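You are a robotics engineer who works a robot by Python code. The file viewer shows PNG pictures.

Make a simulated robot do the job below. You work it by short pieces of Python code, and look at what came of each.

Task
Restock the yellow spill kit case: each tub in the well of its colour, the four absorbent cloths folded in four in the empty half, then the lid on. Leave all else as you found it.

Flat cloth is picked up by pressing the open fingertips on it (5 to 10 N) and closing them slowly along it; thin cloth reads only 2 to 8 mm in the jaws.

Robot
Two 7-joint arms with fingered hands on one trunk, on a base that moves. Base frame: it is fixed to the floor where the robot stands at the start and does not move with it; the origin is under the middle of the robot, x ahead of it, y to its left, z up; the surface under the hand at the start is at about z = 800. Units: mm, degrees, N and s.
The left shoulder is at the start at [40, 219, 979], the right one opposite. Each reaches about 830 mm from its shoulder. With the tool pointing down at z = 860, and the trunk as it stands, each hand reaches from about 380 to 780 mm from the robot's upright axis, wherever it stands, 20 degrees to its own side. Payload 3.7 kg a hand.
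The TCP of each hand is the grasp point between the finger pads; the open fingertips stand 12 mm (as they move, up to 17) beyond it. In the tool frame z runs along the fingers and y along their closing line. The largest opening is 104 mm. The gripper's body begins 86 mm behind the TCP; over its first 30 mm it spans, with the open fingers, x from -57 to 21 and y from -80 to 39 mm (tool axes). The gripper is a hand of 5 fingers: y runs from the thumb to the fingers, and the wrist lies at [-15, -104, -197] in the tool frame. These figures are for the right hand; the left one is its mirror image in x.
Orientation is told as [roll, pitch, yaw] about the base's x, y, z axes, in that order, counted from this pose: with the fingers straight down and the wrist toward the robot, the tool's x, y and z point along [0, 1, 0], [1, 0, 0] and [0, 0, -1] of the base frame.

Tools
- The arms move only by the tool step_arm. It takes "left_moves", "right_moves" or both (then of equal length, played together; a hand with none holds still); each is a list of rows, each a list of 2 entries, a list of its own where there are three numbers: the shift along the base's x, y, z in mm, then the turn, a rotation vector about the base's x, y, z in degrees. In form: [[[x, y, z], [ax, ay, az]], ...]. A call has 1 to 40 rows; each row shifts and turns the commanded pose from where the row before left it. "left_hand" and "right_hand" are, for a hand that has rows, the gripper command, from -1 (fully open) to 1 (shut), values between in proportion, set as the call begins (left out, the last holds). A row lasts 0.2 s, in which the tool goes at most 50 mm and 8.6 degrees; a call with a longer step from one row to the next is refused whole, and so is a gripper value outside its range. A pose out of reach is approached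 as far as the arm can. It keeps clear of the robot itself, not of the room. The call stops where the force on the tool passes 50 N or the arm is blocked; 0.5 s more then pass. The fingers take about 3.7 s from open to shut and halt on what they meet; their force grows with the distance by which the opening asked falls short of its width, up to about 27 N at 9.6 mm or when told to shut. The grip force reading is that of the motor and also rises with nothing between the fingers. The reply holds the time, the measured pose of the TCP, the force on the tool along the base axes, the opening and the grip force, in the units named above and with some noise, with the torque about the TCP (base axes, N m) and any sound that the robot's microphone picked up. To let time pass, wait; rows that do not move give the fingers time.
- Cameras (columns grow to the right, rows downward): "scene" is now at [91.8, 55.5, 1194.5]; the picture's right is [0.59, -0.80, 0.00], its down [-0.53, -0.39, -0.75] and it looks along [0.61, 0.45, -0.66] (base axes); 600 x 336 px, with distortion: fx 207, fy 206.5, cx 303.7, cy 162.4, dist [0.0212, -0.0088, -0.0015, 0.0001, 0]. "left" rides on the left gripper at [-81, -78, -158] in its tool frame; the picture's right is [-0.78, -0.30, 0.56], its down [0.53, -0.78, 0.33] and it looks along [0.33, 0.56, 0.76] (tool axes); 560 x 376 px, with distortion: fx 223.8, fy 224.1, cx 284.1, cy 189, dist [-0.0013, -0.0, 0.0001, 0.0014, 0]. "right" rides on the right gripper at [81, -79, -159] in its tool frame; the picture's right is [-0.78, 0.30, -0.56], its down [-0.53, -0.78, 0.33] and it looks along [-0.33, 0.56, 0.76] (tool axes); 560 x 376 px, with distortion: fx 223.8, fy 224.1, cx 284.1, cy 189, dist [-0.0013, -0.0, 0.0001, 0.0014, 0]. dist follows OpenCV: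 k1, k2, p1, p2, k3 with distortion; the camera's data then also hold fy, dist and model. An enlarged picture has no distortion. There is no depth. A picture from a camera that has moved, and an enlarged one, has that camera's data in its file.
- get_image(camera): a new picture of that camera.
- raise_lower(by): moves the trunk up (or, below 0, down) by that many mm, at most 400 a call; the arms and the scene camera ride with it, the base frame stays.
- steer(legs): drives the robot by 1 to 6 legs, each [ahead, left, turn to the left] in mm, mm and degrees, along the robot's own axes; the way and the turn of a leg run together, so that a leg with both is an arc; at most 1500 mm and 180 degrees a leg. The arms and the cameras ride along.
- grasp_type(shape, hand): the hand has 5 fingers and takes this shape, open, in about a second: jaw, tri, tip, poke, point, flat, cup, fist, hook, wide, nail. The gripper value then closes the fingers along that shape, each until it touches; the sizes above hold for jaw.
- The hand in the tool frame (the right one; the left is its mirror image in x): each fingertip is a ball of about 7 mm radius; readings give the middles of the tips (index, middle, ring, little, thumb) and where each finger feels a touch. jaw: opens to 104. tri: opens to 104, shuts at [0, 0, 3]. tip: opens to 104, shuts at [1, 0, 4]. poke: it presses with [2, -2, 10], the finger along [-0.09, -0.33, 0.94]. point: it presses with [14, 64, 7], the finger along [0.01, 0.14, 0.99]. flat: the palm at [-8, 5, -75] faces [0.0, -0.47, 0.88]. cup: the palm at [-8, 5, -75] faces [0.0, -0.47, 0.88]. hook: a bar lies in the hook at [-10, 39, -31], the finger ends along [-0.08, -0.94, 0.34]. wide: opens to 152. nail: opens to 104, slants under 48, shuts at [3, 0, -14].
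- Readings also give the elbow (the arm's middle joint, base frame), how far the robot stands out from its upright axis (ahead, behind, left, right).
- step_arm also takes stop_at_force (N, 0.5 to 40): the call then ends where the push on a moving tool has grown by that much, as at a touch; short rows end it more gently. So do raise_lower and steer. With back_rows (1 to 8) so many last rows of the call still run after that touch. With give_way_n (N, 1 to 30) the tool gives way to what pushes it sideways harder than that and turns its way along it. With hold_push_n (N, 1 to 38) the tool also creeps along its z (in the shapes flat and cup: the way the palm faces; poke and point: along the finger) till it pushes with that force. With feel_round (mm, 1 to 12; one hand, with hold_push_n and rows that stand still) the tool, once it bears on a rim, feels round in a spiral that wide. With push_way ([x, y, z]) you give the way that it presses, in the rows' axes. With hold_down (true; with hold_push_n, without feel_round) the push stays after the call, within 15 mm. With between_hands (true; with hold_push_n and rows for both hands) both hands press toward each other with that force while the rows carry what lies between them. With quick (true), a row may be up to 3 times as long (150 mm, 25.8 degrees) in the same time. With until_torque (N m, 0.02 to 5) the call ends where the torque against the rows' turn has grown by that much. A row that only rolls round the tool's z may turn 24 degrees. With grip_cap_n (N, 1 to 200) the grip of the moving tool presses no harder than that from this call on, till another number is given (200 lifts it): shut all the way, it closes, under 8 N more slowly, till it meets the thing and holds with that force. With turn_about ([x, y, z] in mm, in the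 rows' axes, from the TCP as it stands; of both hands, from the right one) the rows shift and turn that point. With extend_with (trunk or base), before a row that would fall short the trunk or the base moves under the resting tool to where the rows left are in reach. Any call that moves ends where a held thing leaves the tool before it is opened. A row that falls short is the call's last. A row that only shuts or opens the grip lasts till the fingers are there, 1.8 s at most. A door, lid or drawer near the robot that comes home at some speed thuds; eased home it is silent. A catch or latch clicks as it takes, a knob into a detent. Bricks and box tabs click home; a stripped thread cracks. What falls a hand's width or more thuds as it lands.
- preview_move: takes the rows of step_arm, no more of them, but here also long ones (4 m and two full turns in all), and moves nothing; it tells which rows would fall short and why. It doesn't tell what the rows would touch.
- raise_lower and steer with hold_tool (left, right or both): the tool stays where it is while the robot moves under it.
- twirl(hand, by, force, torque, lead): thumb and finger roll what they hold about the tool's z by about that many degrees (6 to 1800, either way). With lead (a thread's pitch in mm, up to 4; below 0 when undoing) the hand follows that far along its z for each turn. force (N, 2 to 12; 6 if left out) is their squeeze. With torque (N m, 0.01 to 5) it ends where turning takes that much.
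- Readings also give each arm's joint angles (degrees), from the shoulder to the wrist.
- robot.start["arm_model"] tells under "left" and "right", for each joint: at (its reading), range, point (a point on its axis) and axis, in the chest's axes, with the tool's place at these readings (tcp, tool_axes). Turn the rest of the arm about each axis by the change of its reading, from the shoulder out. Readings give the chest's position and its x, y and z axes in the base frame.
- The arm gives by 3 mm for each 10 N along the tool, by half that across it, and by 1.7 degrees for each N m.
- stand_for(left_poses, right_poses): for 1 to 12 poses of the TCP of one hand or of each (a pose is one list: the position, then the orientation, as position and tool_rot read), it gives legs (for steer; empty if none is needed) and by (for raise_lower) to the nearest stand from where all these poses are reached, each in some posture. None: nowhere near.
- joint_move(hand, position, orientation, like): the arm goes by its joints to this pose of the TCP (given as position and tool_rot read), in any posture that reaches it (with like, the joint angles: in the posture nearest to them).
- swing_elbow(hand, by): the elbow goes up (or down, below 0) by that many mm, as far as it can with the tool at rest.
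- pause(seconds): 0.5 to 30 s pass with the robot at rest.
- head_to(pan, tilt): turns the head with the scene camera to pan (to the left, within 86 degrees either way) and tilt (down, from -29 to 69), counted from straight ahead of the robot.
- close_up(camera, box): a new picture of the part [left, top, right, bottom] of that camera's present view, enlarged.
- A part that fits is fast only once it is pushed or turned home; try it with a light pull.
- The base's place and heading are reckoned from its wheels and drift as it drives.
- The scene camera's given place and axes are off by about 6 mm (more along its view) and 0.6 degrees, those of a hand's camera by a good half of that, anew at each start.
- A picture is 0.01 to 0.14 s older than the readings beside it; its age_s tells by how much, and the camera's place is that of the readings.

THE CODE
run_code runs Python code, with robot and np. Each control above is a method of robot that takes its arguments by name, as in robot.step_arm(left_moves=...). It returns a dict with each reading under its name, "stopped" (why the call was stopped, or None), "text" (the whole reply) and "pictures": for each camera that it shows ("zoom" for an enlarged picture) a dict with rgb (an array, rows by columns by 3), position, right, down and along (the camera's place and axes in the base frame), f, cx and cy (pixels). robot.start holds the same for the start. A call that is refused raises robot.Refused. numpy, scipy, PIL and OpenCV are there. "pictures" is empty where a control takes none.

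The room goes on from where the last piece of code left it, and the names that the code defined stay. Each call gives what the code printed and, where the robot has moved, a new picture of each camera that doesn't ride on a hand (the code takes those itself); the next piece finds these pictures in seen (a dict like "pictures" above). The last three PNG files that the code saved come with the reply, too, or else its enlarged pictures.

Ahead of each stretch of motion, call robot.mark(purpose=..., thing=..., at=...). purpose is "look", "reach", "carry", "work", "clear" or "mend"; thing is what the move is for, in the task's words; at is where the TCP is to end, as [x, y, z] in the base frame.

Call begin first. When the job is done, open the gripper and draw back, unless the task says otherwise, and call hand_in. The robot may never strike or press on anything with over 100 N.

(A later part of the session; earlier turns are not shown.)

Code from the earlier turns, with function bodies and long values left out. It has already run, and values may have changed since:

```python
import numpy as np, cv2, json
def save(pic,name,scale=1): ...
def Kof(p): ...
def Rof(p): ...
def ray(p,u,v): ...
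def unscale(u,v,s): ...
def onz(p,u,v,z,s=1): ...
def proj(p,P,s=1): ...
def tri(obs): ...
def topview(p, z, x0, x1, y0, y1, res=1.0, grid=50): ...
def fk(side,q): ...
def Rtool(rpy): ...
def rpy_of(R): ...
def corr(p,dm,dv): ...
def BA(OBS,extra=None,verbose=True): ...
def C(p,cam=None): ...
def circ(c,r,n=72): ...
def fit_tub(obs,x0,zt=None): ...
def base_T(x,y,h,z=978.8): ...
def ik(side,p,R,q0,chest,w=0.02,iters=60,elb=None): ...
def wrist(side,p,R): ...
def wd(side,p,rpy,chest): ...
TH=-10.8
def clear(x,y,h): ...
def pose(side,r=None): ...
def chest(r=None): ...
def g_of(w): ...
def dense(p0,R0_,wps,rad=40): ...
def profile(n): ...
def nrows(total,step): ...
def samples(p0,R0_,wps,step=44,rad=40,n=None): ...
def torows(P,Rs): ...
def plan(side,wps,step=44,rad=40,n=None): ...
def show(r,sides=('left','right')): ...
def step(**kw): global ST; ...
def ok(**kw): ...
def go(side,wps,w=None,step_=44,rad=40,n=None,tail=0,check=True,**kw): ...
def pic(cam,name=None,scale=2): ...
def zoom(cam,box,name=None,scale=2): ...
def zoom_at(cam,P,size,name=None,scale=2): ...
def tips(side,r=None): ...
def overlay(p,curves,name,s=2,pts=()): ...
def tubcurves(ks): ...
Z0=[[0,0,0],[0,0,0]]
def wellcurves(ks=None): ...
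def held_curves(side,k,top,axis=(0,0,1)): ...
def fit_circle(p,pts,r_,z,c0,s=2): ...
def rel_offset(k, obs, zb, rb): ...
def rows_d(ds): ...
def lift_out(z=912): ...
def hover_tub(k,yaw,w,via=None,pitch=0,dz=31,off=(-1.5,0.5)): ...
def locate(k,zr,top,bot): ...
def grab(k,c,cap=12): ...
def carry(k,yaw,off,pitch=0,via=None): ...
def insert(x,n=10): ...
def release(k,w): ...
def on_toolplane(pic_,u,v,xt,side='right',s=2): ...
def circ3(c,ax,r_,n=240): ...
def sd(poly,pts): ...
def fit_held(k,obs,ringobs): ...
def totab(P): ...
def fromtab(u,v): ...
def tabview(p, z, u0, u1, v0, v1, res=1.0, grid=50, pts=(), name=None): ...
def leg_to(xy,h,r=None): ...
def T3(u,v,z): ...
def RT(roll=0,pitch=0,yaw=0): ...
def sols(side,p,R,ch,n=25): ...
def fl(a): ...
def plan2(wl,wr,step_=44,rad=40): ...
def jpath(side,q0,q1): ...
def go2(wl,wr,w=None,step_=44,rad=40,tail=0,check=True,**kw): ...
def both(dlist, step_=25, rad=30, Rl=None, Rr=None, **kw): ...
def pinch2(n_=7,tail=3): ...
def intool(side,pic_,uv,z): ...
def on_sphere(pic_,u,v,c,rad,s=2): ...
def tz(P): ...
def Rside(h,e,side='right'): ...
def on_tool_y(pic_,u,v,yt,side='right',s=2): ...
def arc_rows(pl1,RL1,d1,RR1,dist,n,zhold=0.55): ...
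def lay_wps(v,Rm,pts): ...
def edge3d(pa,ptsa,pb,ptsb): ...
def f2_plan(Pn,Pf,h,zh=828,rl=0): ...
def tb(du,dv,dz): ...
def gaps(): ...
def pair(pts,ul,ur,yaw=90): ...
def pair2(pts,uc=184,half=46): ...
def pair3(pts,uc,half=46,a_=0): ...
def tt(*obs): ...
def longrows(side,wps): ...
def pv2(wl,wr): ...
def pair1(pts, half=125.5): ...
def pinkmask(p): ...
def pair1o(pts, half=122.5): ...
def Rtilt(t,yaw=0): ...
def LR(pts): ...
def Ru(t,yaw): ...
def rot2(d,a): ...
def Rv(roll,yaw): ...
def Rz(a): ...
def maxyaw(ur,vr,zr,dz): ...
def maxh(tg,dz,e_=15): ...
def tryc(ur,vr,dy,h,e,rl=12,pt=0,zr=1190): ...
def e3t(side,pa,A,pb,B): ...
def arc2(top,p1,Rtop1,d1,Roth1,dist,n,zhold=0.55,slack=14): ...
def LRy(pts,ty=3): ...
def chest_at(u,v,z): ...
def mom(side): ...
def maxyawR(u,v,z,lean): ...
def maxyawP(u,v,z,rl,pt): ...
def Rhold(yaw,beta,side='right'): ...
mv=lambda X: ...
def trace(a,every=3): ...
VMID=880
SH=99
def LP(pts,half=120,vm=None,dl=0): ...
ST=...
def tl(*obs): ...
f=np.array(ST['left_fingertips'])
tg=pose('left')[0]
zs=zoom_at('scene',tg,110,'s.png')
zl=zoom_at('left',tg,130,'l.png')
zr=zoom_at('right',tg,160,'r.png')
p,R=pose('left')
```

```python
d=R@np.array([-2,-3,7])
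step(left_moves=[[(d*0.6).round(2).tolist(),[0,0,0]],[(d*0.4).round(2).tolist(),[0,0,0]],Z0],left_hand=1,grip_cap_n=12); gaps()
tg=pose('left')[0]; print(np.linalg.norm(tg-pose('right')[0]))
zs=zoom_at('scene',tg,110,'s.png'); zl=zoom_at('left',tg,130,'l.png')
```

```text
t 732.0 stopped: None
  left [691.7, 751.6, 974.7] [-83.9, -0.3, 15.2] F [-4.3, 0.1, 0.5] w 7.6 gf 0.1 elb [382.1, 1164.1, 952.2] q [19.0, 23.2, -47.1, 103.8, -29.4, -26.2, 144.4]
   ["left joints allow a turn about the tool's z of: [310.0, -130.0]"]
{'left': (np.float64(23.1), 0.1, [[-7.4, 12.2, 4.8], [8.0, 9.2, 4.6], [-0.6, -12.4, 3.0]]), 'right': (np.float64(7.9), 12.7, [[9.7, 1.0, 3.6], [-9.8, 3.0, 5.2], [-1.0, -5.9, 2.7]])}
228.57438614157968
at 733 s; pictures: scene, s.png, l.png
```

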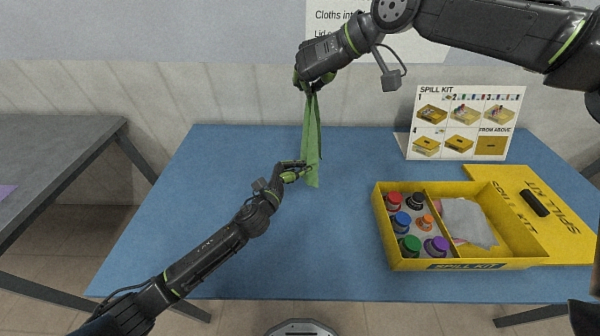

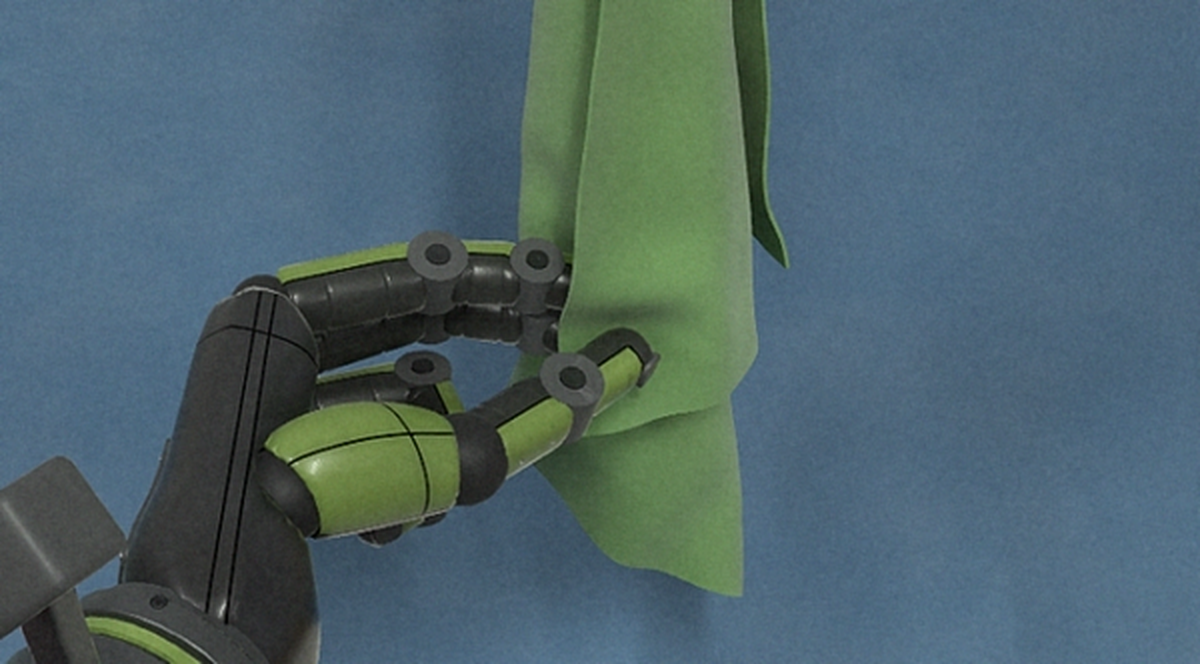

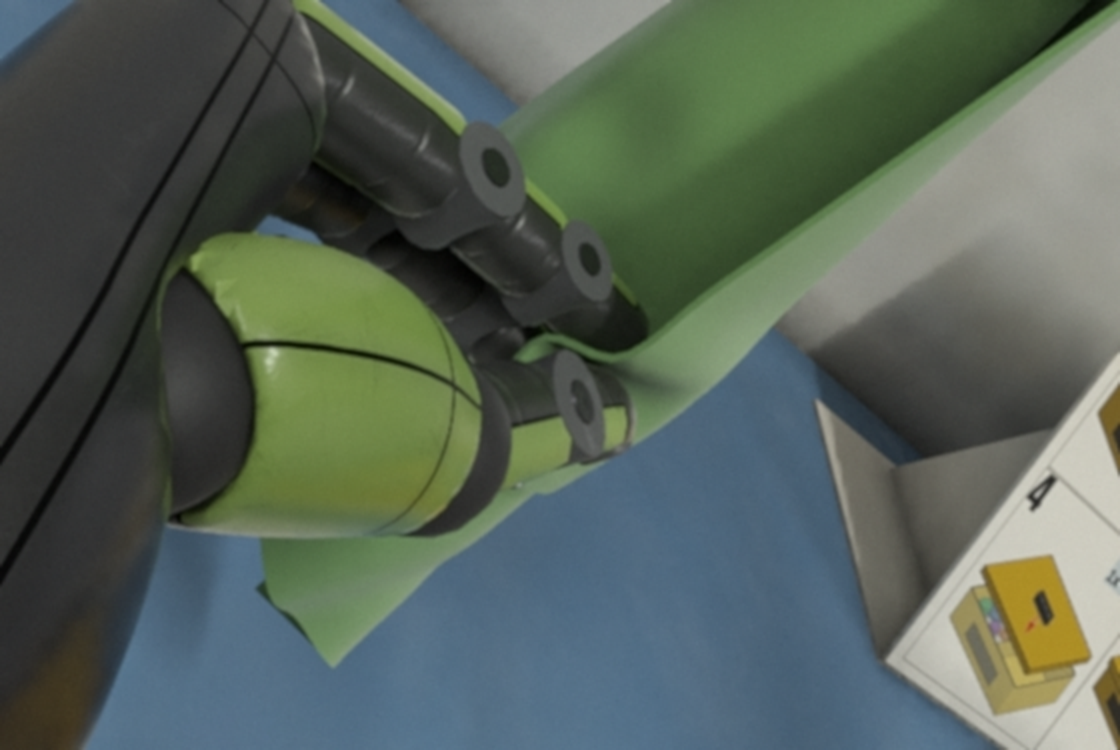

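```python
ST=robot.pause(seconds=0.5); g=gaps()
assert g['left'][1]>8
robot.mark(purpose='work',thing='green absorbent cloth',at=T3(100+SH,VMID-117,1105).round().tolist())
a=arc2('right',T3(100+SH,VMID-117,1105),Rtilt(0,3),tb(0,1,0),Rtilt(0,-3),234,22)
trace(a)
if ok(**a):
    step(**a); ST=robot.pause(seconds=0.6); gaps(); print(ST['left_force'],ST['right_force'])
    zs=zoom_at('scene',T3(100+SH,VMID,980),330,'s.png'); pl=pic('left','l.png'); prr=pic('right','r.png')
```

```text
{'left': (np.float64(9.2), 12.2, [[-9.5, 3.1, 3.5], [8.5, 2.9, 6.3], [0.9, -6.2, 3.4]]), 'right': (np.float64(7.9), 11.6, [[9.7, 1.0, 3.6], [-9.8, 3.0, 5.2], [-1.0, -5.9, 2.7]])}
0 L [304. 874. 975.] R [ 332.  866. 1201.] d 228 min 228
3 L [286. 907. 979.] R [ 313.  851. 1195.] d 225 min 225
6 L [269. 939. 993.] R [ 293.  836. 1190.] d 223 min 222
9 L [ 253.  966. 1016.] R [ 274.  821. 1184.] d 223 min 221
12 L [ 237.  986. 1045.] R [ 254.  805. 1177.] d 224 min 192
15 L [ 223.  999. 1061.] R [ 234.  790. 1150.] d 227 min 152
18 L [ 209. 1002. 1078.] R [ 214.  775. 1118.] d 231 min 110
21 L [ 199.  997. 1105.] R [ 199.  763. 1105.] d 234 min 80
max step [(np.float64(14.0), np.float64(5.0)), (np.float64(13.5), np.float64(4.3))]
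t 739.6 stopped: None
  left [611.0, 898.9, 1105.2] [-0.1, 0.2, -13.7] F [-0.6, -0.7, -0.5] w 0.0 gf 11.7 elb [534.1, 1224.0, 1238.9] q [91.3, 42.3, -74.5, 128.7, 64.1, -96.5, 78.7]
  right [566.8, 669.5, 1105.5] [-0.3, 0.3, -7.6] F [0.0, 1.1, 0.0] w 0.0 gf 12.1 elb [322.1, 436.0, 1415.8] q [137.7, 36.7, -126.5, 129.1, 77.2, -59.8, 90.1]
   ["left joints allow a turn about the tool's z of: [230.0, -130.0]", "right joints allow a turn about the tool's z of: [130.0, -230.0]"]
{'left': (np.float64(9.2), 12.5, [[-9.5, 3.1, 3.5], [8.8, 3.0, 4.6], [0.9, -6.2, 3.4]]), 'right': (np.float64(8.1), 12.2, [[10.7, 0.5, 4.3], [-9.8, 3.3, 5.2], [0.1, -6.2, 3.1]])}
[-0.5, -0.7, -0.5] [0.1, 1.1, 0.2]
at 741 s; pictures: scene, s.png, l.png, r.png
```

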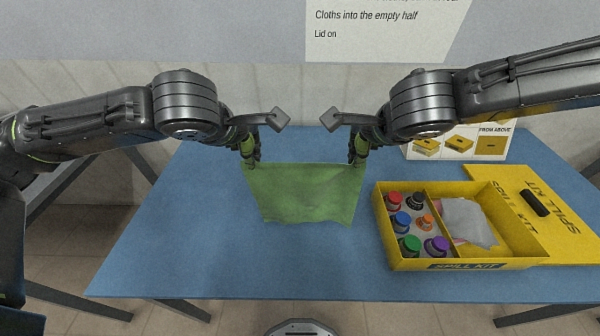

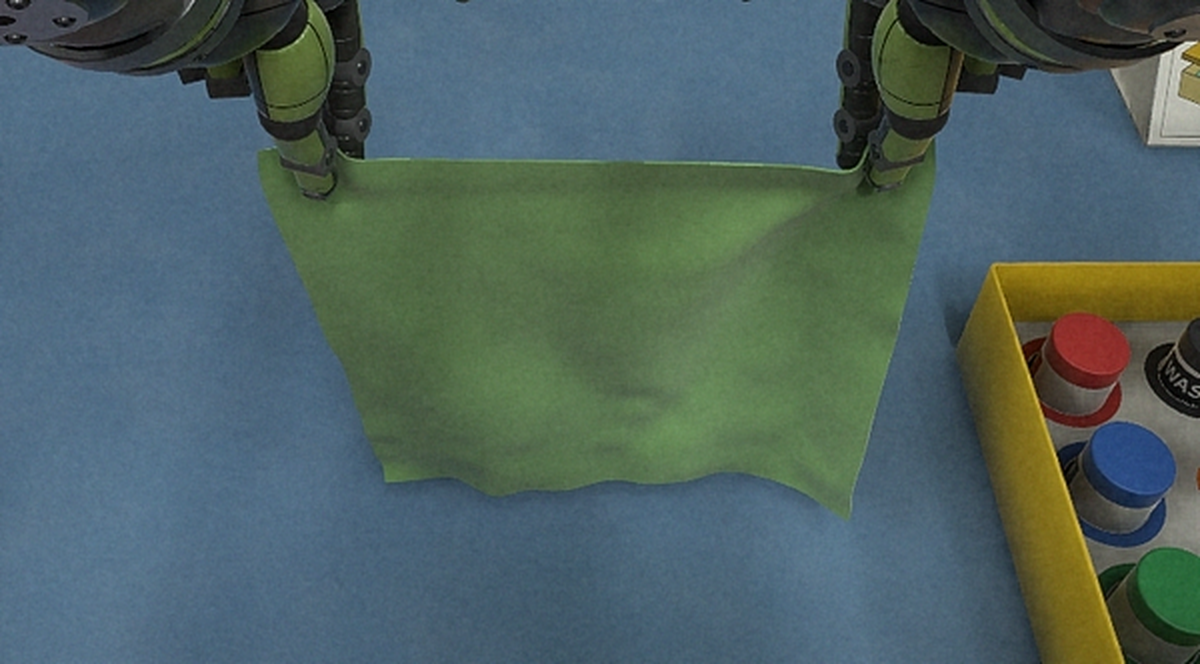

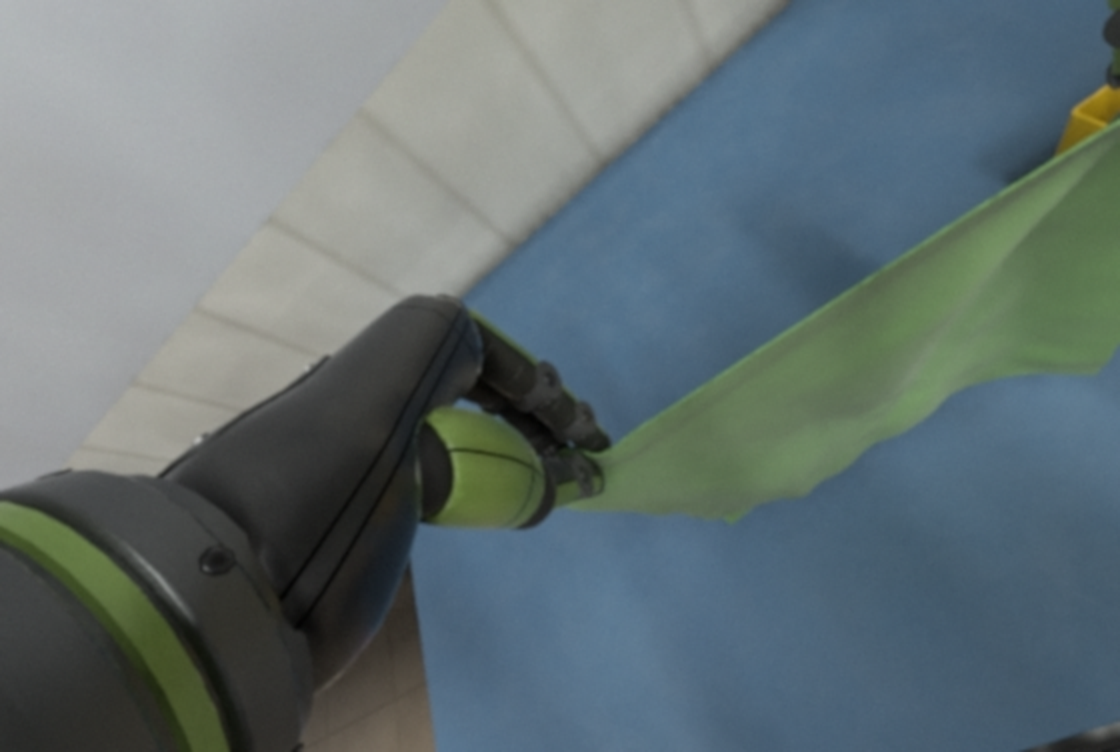

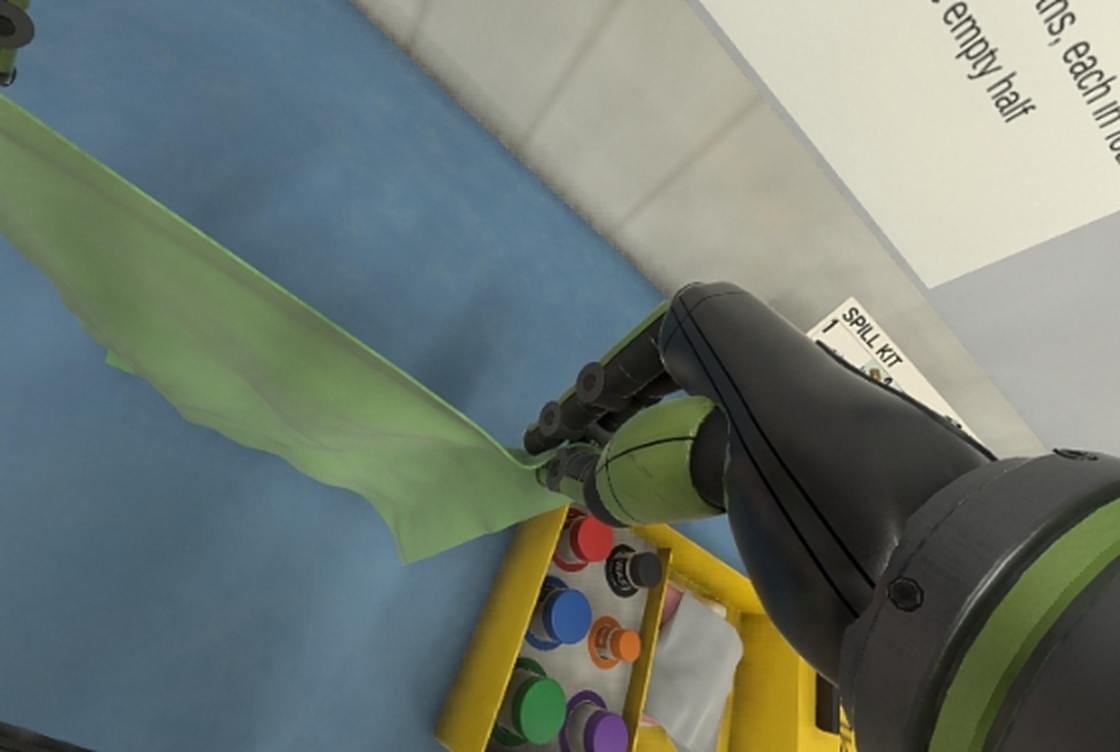

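```python
pts=[(198,1088,0),(206,1064,0),(234,1020,0),(288,962,0),(358,909,0),(425,876,0)]
robot.mark(purpose='work',thing='green absorbent cloth: first fold',at=T3(425,VMID+115,876).round().tolist())
go2(*LP(pts,half=115),step_=20,rad=30,tail=1); gaps()
zs=zoom_at('scene',T3(310,VMID,810),310,'s.png')
tabview(C(zs),800,140,460,690,1070,res=0.4,grid=50,name='t.png')
```

```text
t 745.0 stopped: None
  left [831.9, 854.5, 875.7] [0.1, -0.2, -13.9] F [-0.5, 0.4, -0.1] w 0.0 gf 12.5 elb [553.9, 1122.0, 1135.1] q [71.7, 22.4, -87.5, 66.8, 45.6, -53.9, 54.9]
  right [789.3, 628.8, 876.1] [0.1, -0.1, -8.0] F [-0.3, 0.4, 0.3] w 0.0 gf 11.5 elb [456.0, 503.1, 1218.8] q [90.4, 18.6, -123.6, 67.2, 63.3, -37.5, 70.3]
   ["left joints allow a turn about the tool's z of: [70.0, -70.0]", "right joints allow a turn about the tool's z of: [70.0, -10.0]"]
{'left': (np.float64(9.2), 12.5, [[-9.5, 3.1, 3.5], [8.8, 3.0, 4.6], [0.9, -6.2, 3.4]]), 'right': (np.float64(8.1), 11.5, [[10.7, 0.5, 4.3], [-9.8, 3.3, 5.2], [0.1, -6.2, 3.1]])}
at 745 s; pictures: scene, s.png, t.png
```

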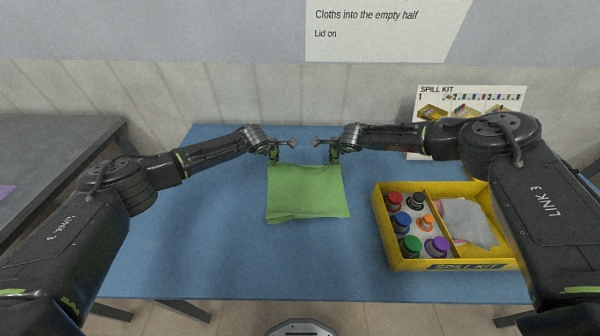

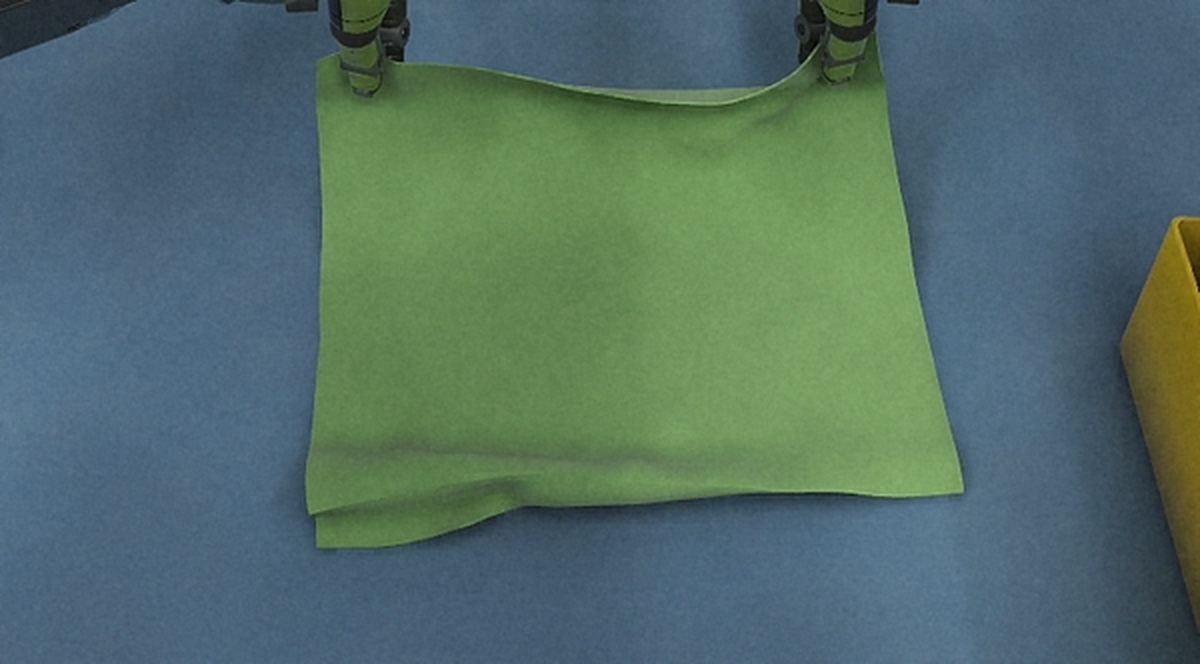

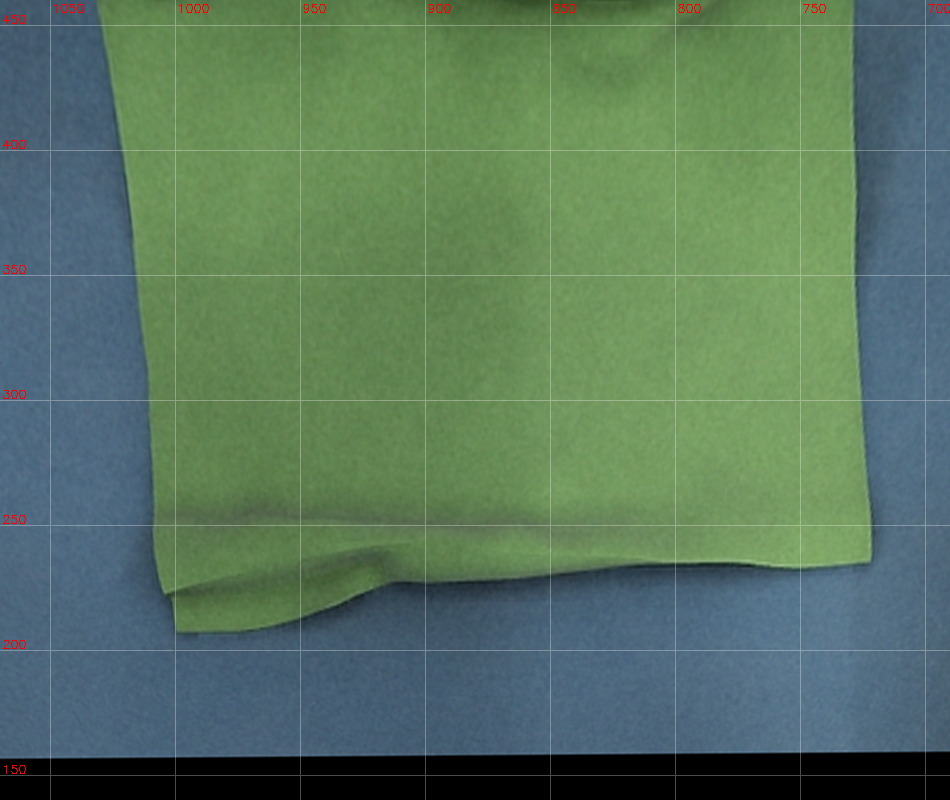

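```python
robot.mark(purpose='mend',thing='green absorbent cloth',at=T3(515,VMID+115,885).round().tolist())
pts=[(470,882,-14),(515,888,-26)]
go2(*LP(pts,half=115),step_=20,rad=30,tail=1); gaps()
zs=zoom_at('scene',T3(380,VMID,810),310,'s.png')
tabview(C(zs),800,200,520,690,1070,res=0.4,grid=50,name='t.png')
```

```text
t 747.4 stopped: None
  left [920.0, 837.2, 887.5] [1.3, -25.8, -14.1] F [-1.5, -0.4, -0.2] w 0.0 gf 12.2 elb [544.9, 1091.9, 1103.1] q [65.7, 16.6, -84.0, 53.8, 7.8, -35.8, 75.7]
  right [877.1, 611.3, 887.0] [-1.2, -26.0, -7.5] F [-0.3, 0.2, 0.0] w 0.0 gf 11.9 elb [455.2, 519.0, 1156.9] q [78.2, 16.1, -113.1, 54.4, 12.8, -32.6, 99.6]
   ["left joints allow a turn about the tool's z of: [30.0, -50.0]", "right joints allow a turn about the tool's z of: [60.0, -60.0]"]
{'left': (np.float64(8.6), 12.2, [[-9.5, 3.1, 3.5], [9.4, 1.7, 5.5], [0.9, -6.2, 3.4]]), 'right': (np.float64(7.3), 11.9, [[9.3, 1.2, 4.5], [-9.7, 1.0, 4.1], [0.1, -6.2, 3.1]])}
at 748 s; pictures: scene, s.png, t.png
```

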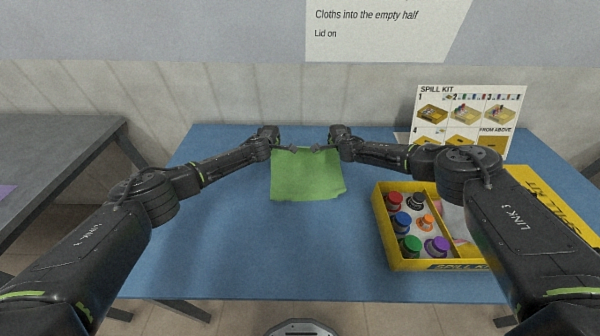

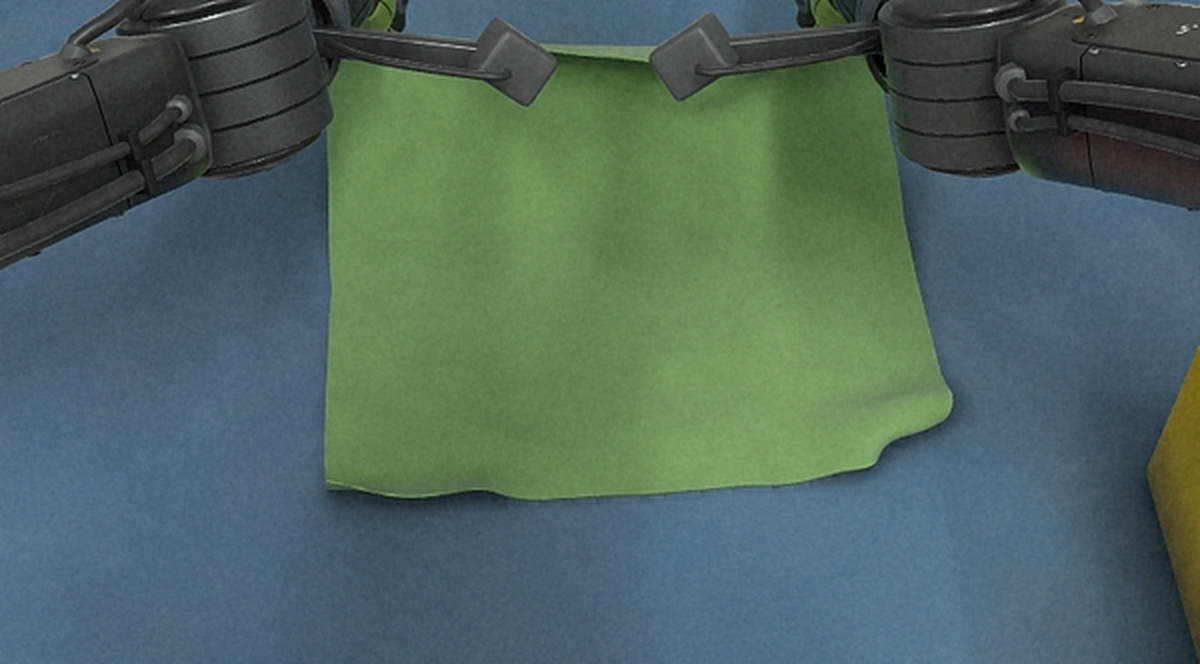

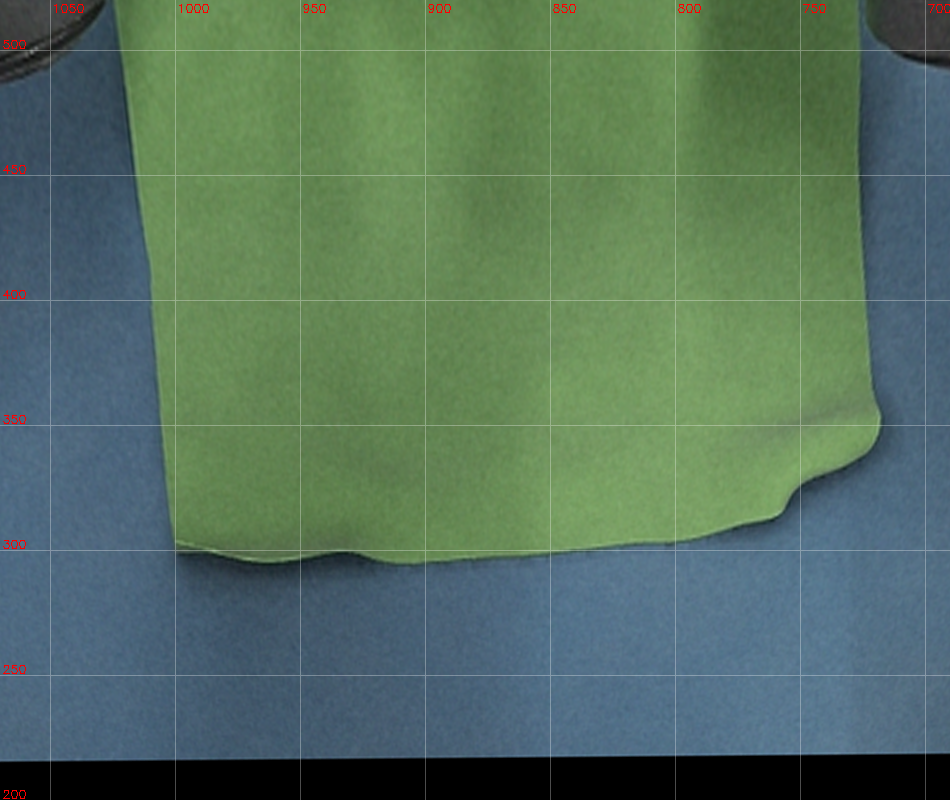

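```python
zs=zoom_at('scene',T3(310,860,800),150,'s.png')
pl=pic('left','l.png'); prr=pic('right','r.png')
```

```text
at 748 s; pictures: s.png, l.png, r.png
```

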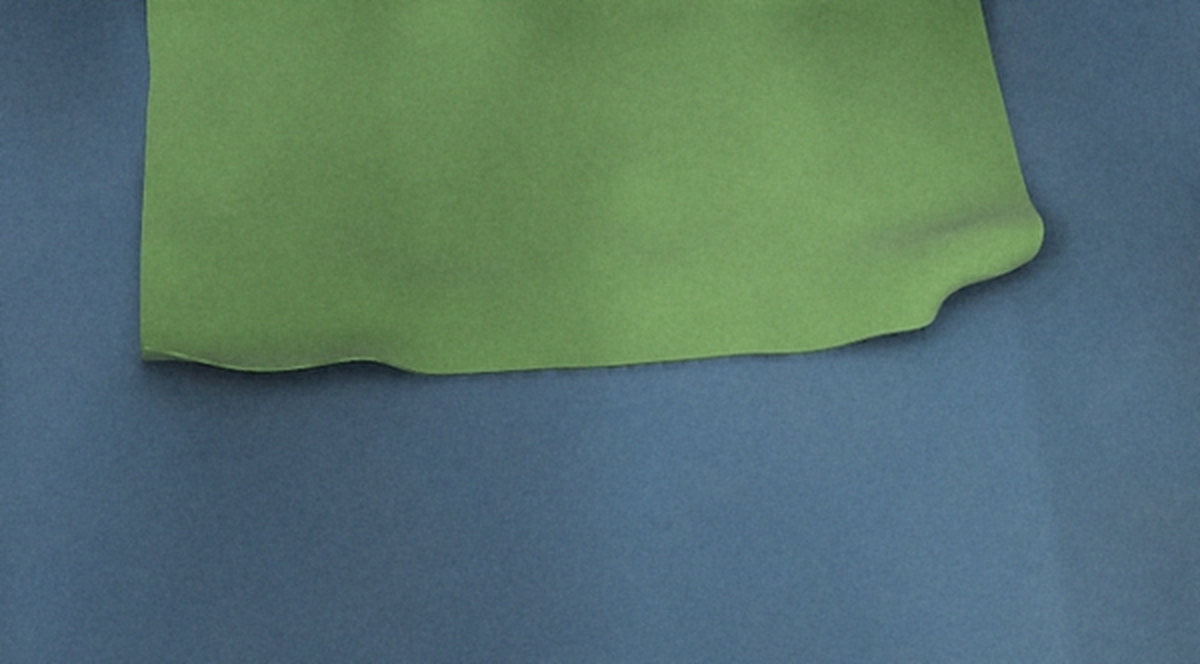

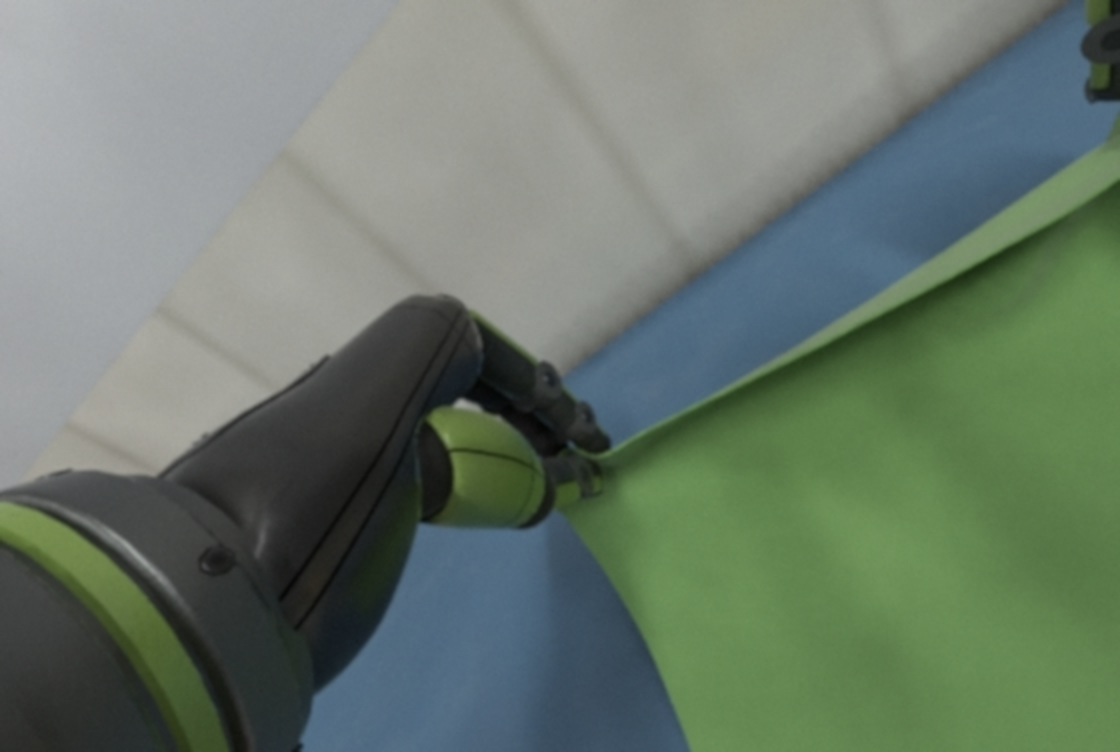

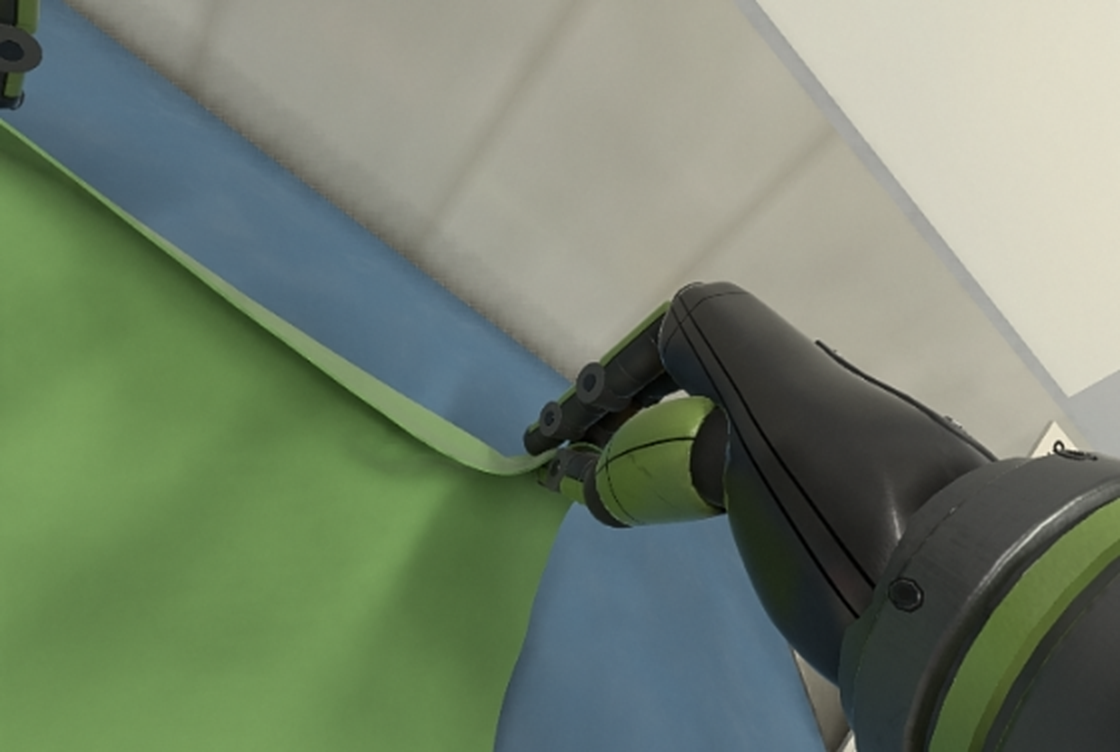

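```python
robot.mark(purpose='mend',thing='green absorbent cloth',at=T3(175,VMID+115,1108).round().tolist())
pts=[(470,960,-16),(380,1050,-6),(280,1100,0),(175,1108,0)]
go2(*LP(pts,half=115),step_=34,rad=50,tail=1); ST=robot.pause(seconds=0.8); gaps()
zs=zoom_at('scene',T3(175,VMID,950),330,'s.png'); pl=pic('left','l.png'); prr=pic('right','r.png')
```

```text
t 751.1 stopped: None
  left [587.4, 900.7, 1108.5] [-0.2, -0.2, -13.5] F [-0.5, -0.1, -0.3] w 0.0 gf 12.4 elb [533.2, 1224.9, 1249.1] q [93.6, 42.4, -75.4, 133.4, 66.0, -98.0, 83.7]
  right [544.3, 674.2, 1108.2] [0.0, 0.1, -7.8] F [-0.2, 0.6, -0.1] w 0.0 gf 12.1 elb [329.1, 408.9, 1373.9] q [128.0, 42.7, -112.7, 133.7, 74.8, -72.0, 90.8]
   ["left joints allow a turn about the tool's z of: [240.0, -130.0]", "right joints allow a turn about the tool's z of: [130.0, -240.0]"]
{'left': (np.float64(9.0), 11.3, [[-9.5, 3.1, 3.5], [8.3, 2.6, 3.6], [0.9, -6.2, 3.4]]), 'right': (np.float64(7.1), 11.9, [[11.1, 0.5, 3.9], [-10.0, 1.3, 4.3], [0.1, -6.2, 3.1]])}
at 753 s; pictures: scene, s.png, l.png, r.png
```

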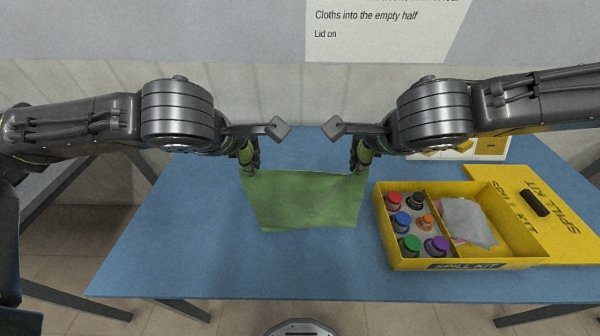

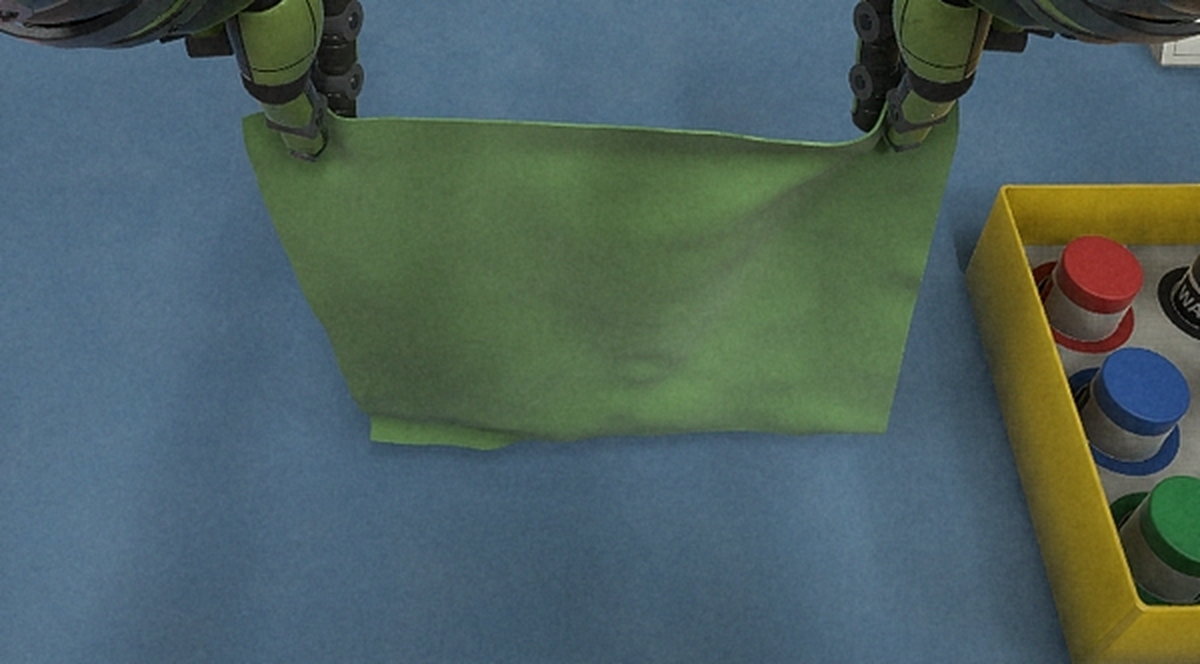

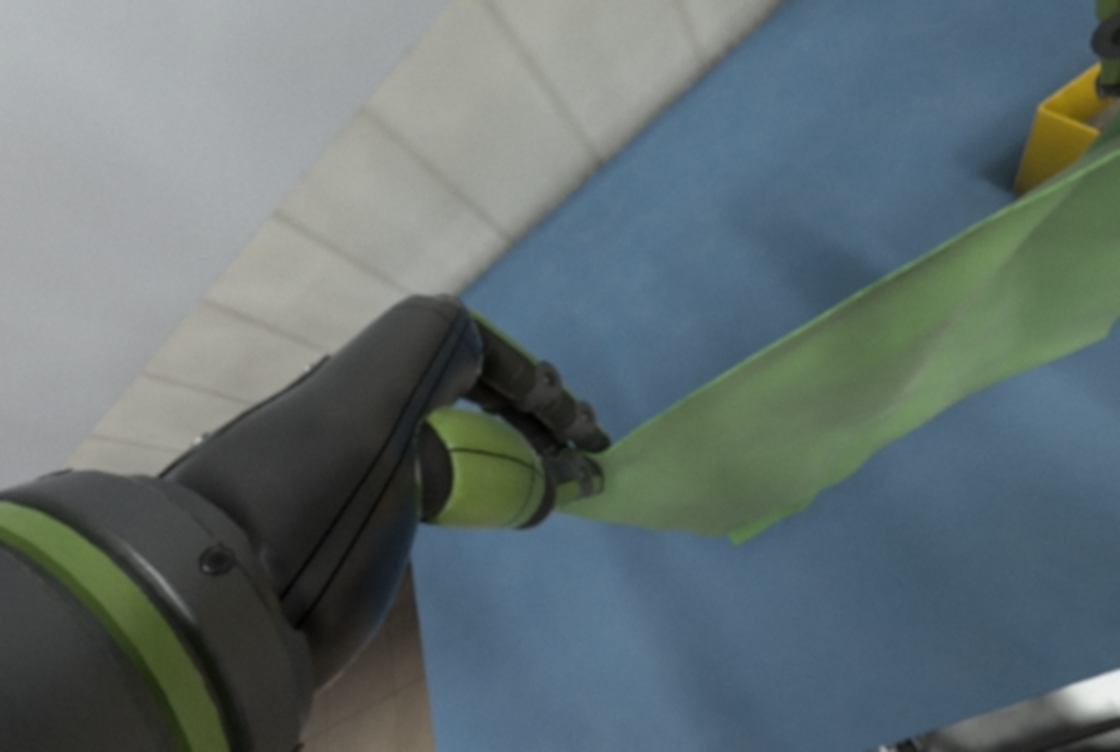

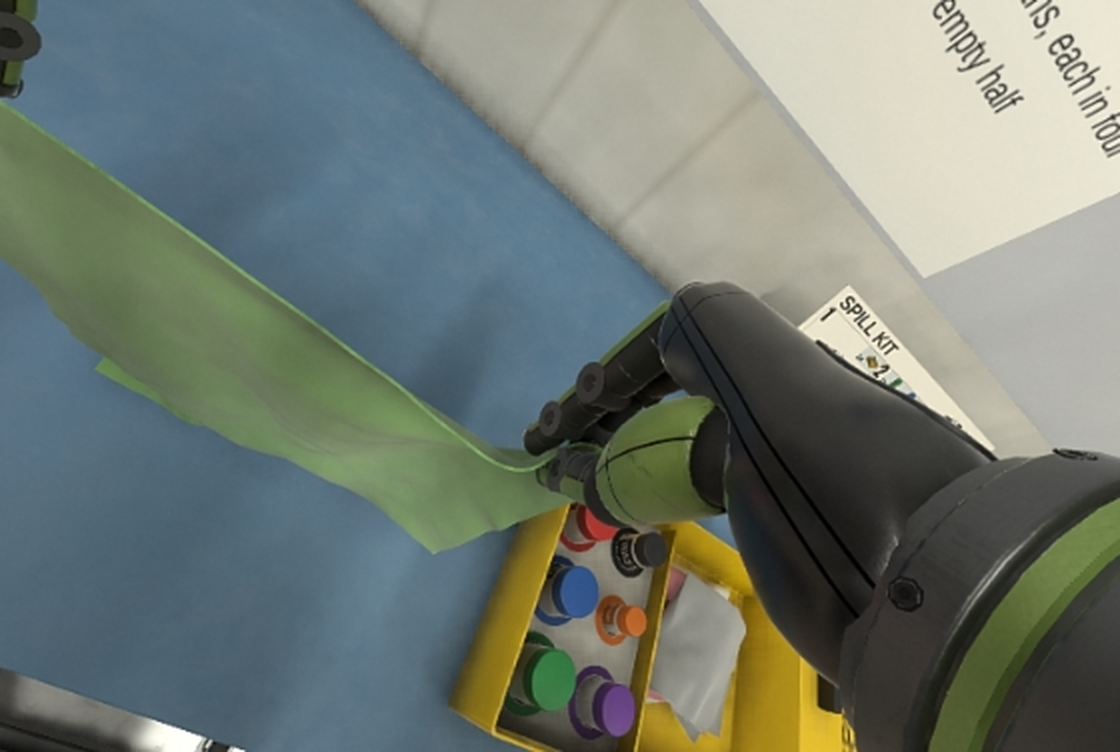

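```python
BL=tt((zs,371,440),(pl,738,544),(prr,96,368)); BR=tt((zs,886,432),(prr,434,553),(pl,1107,338))
print(np.linalg.norm(BL-pose('left')[0]),np.linalg.norm(BR-pose('right')[0]),np.linalg.norm(BL-BR))
print('right side edge'); e3t('right',zs,[(890,405),(900,360),(915,305),(935,230)],prr,[(434,553),(465,541),(495,531),(530,517),(565,503)])
zr=zoom_at('right',BR,130,'r.png'); zs2=zoom_at('scene',BR,80,'s.png')
```

```text
[ 164. 1003.  855.] [1.8, 4.5, 3.7] in right tool [239.   1. 253.]
[163. 730. 871.] [2.0, 2.3, 2.2] in right tool [-34. -14. 237.]
253.87715848359457 240.3198231431617 273.4542359788189
right side edge
[161. 733. 907.] 0.0 tool [-30. -16. 201.]
[163. 736. 948.] 0.1 tool [-28. -14. 160.]
[166. 737. 992.] 0.0 tool [-27. -11. 116.]
[ 170.  739. 1042.] 0.0 tool [-25.  -7.  66.]
at 754 s; pictures: r.png, s.png
```

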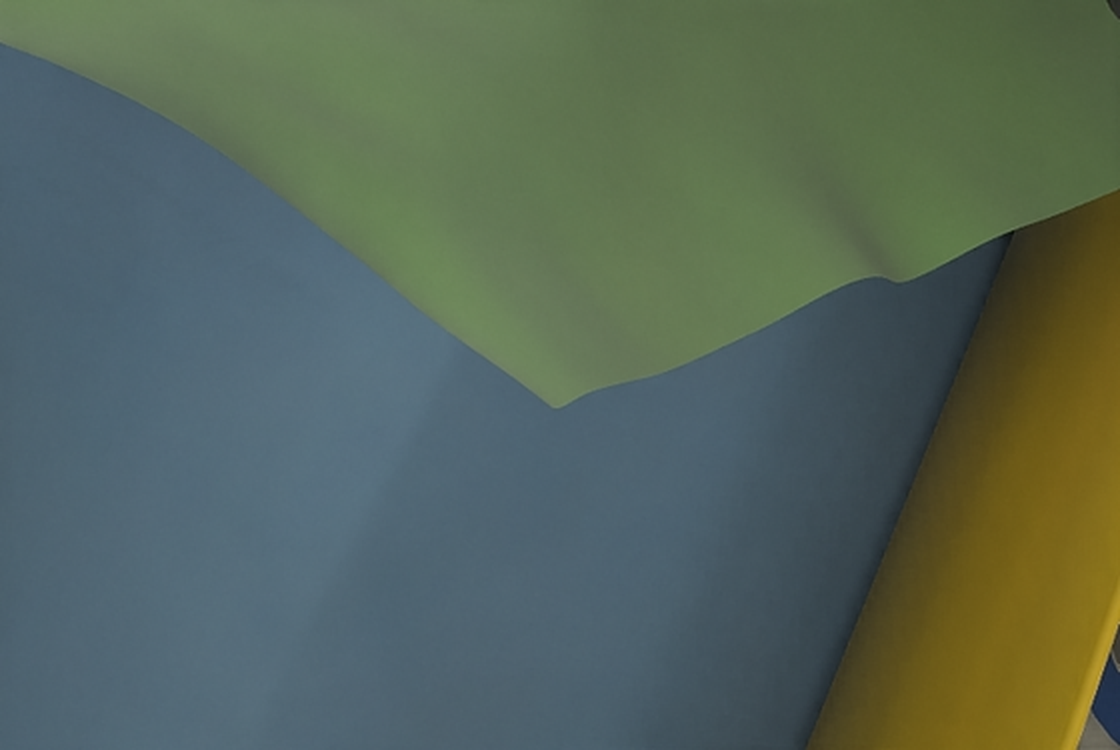

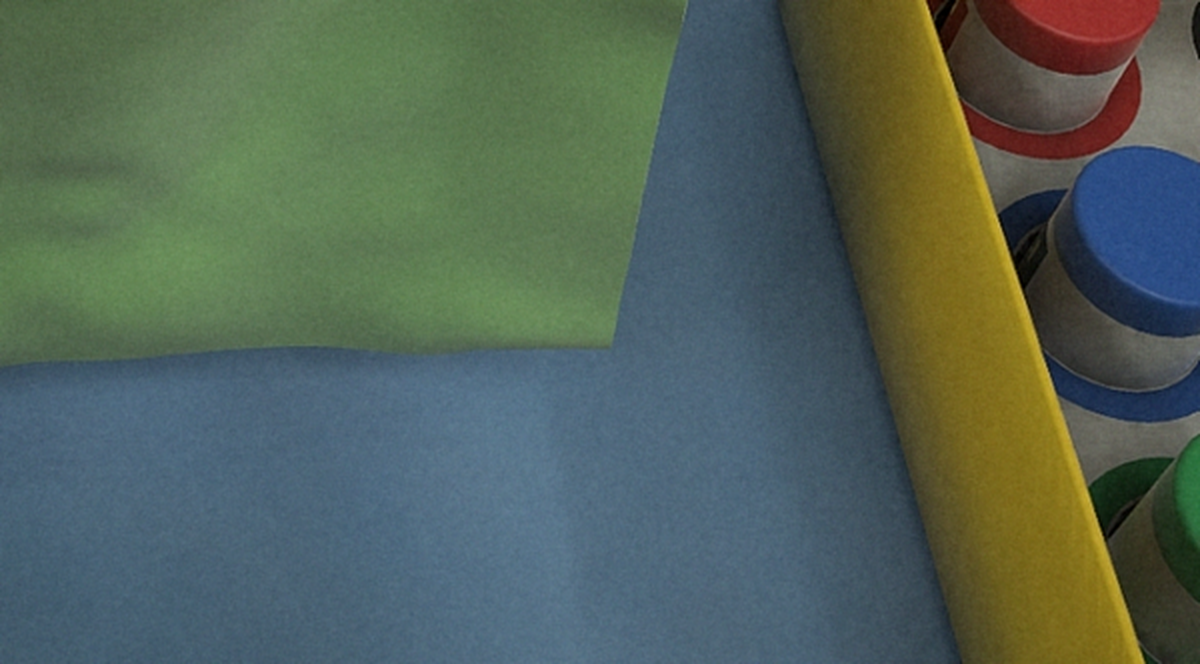

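```python
for bu in (-350,-380,-410):
    ch=chest_at(bu,884,1227)
    for side,sg in (('left',1),('right',-1)):
        q=np.array(ST[side+'_joint angles']); out=[]
        for u,z,t in [(175+bu+221,1108,0),(-55,1100,8),(-55,1000,10),(20,1000,8),(120,965,0),(240,905,0),(330,876,0)]:
            q,e=ik(side,T3(u,VMID+sg*115,z),Rtilt(t,-3*sg),q,ch); out.append((int(q[3]),int(q[5]),round(e)))
        print(bu,side,out)
print(ST['stands out'])
```

```text
-350 left [(133, -97, 0), (141, -91, 18), (141, -66, 25), (135, -62, 0), (119, -56, 0), (86, -40, 0), (52, -34, 0)]
-350 right [(133, -72, 0), (141, -55, 19), (141, -44, 27), (135, -44, 0), (119, -44, 0), (86, -31, 0), (52, -30, 0)]
-380 left [(133, -97, 0), (141, -101, 0), (141, -93, 3), (129, -86, 0), (112, -74, 0), (77, -57, 0), (35, -44, 0)]
-380 right [(133, -72, 0), (141, -74, 0), (141, -69, 4), (129, -63, 0), (112, -56, 0), (77, -41, 0), (35, -37, 0)]
-410 left [(133, -97, 0), (135, -99, 0), (136, -92, 0), (122, -86, 0), (105, -73, 0), (67, -55, 0), (7, -39, 10)]
-410 right [(133, -72, 0), (135, -73, 0), (137, -69, 0), (123, -64, 0), (105, -55, 0), (68, -41, 0), (7, -37, 9)]
[450.0, 290.0, 490.0, 490.0]
at 754 s; pictures: none, as the robot has not moved
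```

```python
robot.mark(purpose='mend',thing='green absorbent cloth',at=T3(300,VMID+115,876).round().tolist())
leg=leg_to(T3(-385,884,0)[:2],TH); print(leg)
ST=robot.steer(legs=[leg]); print(ST['stopped'],tz(chest()[0]),ST['robot x, y, heading'],tz(pose('left')[0]),tz(pose('right')[0]))
pts=[(-52,1085,7),(-55,1008,10),(20,1000,7),(110,968,2),(200,920,0),(300,876,0)]
go2(*LP(pts,half=115),step_=24,rad=30,tail=1); gaps()
zs=zoom_at('scene',T3(170,VMID,810),310,'s.png')
tabview(C(zs),800,0,320,690,1070,res=0.4,grid=50,name='t.png')
```

```text
[-161.89921616844995, -1.8155582021182513, 0.09999999999999964]
None [-385.2  881.9 1227.9] [13.8, 894.2, -11.0] [  12.6  992.9 1109.3] [  12.2  762.1 1109.4]
t 761.3 stopped: None
  left [710.5, 877.2, 875.6] [-0.2, 0.2, -14.0] F [-0.6, 0.5, -0.1] w 0.0 gf 11.7 elb [399.3, 1113.9, 1137.0] q [73.2, 15.8, -86.9, 51.1, 52.9, -49.1, 44.5]
  right [667.1, 652.3, 874.8] [0.0, 0.2, -7.8] F [-0.6, 0.4, 0.2] w 0.0 gf 11.9 elb [308.0, 558.9, 1197.0] q [86.5, 13.3, -119.7, 51.6, 74.5, -36.4, 54.1]
   ["left joints allow a turn about the tool's z of: [40.0, -50.0]", "right joints allow a turn about the tool's z of: [50.0, -10.0]"]
{'left': (np.float64(9.0), 11.7, [[-9.5, 3.1, 3.5], [8.3, 2.6, 3.6], [0.9, -6.2, 3.4]]), 'right': (np.float64(7.1), 11.9, [[11.1, 0.5, 3.9], [-10.0, 1.3, 4.3], [0.1, -6.2, 3.1]])}
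at 761 s; pictures: scene, s.png, t.png
```

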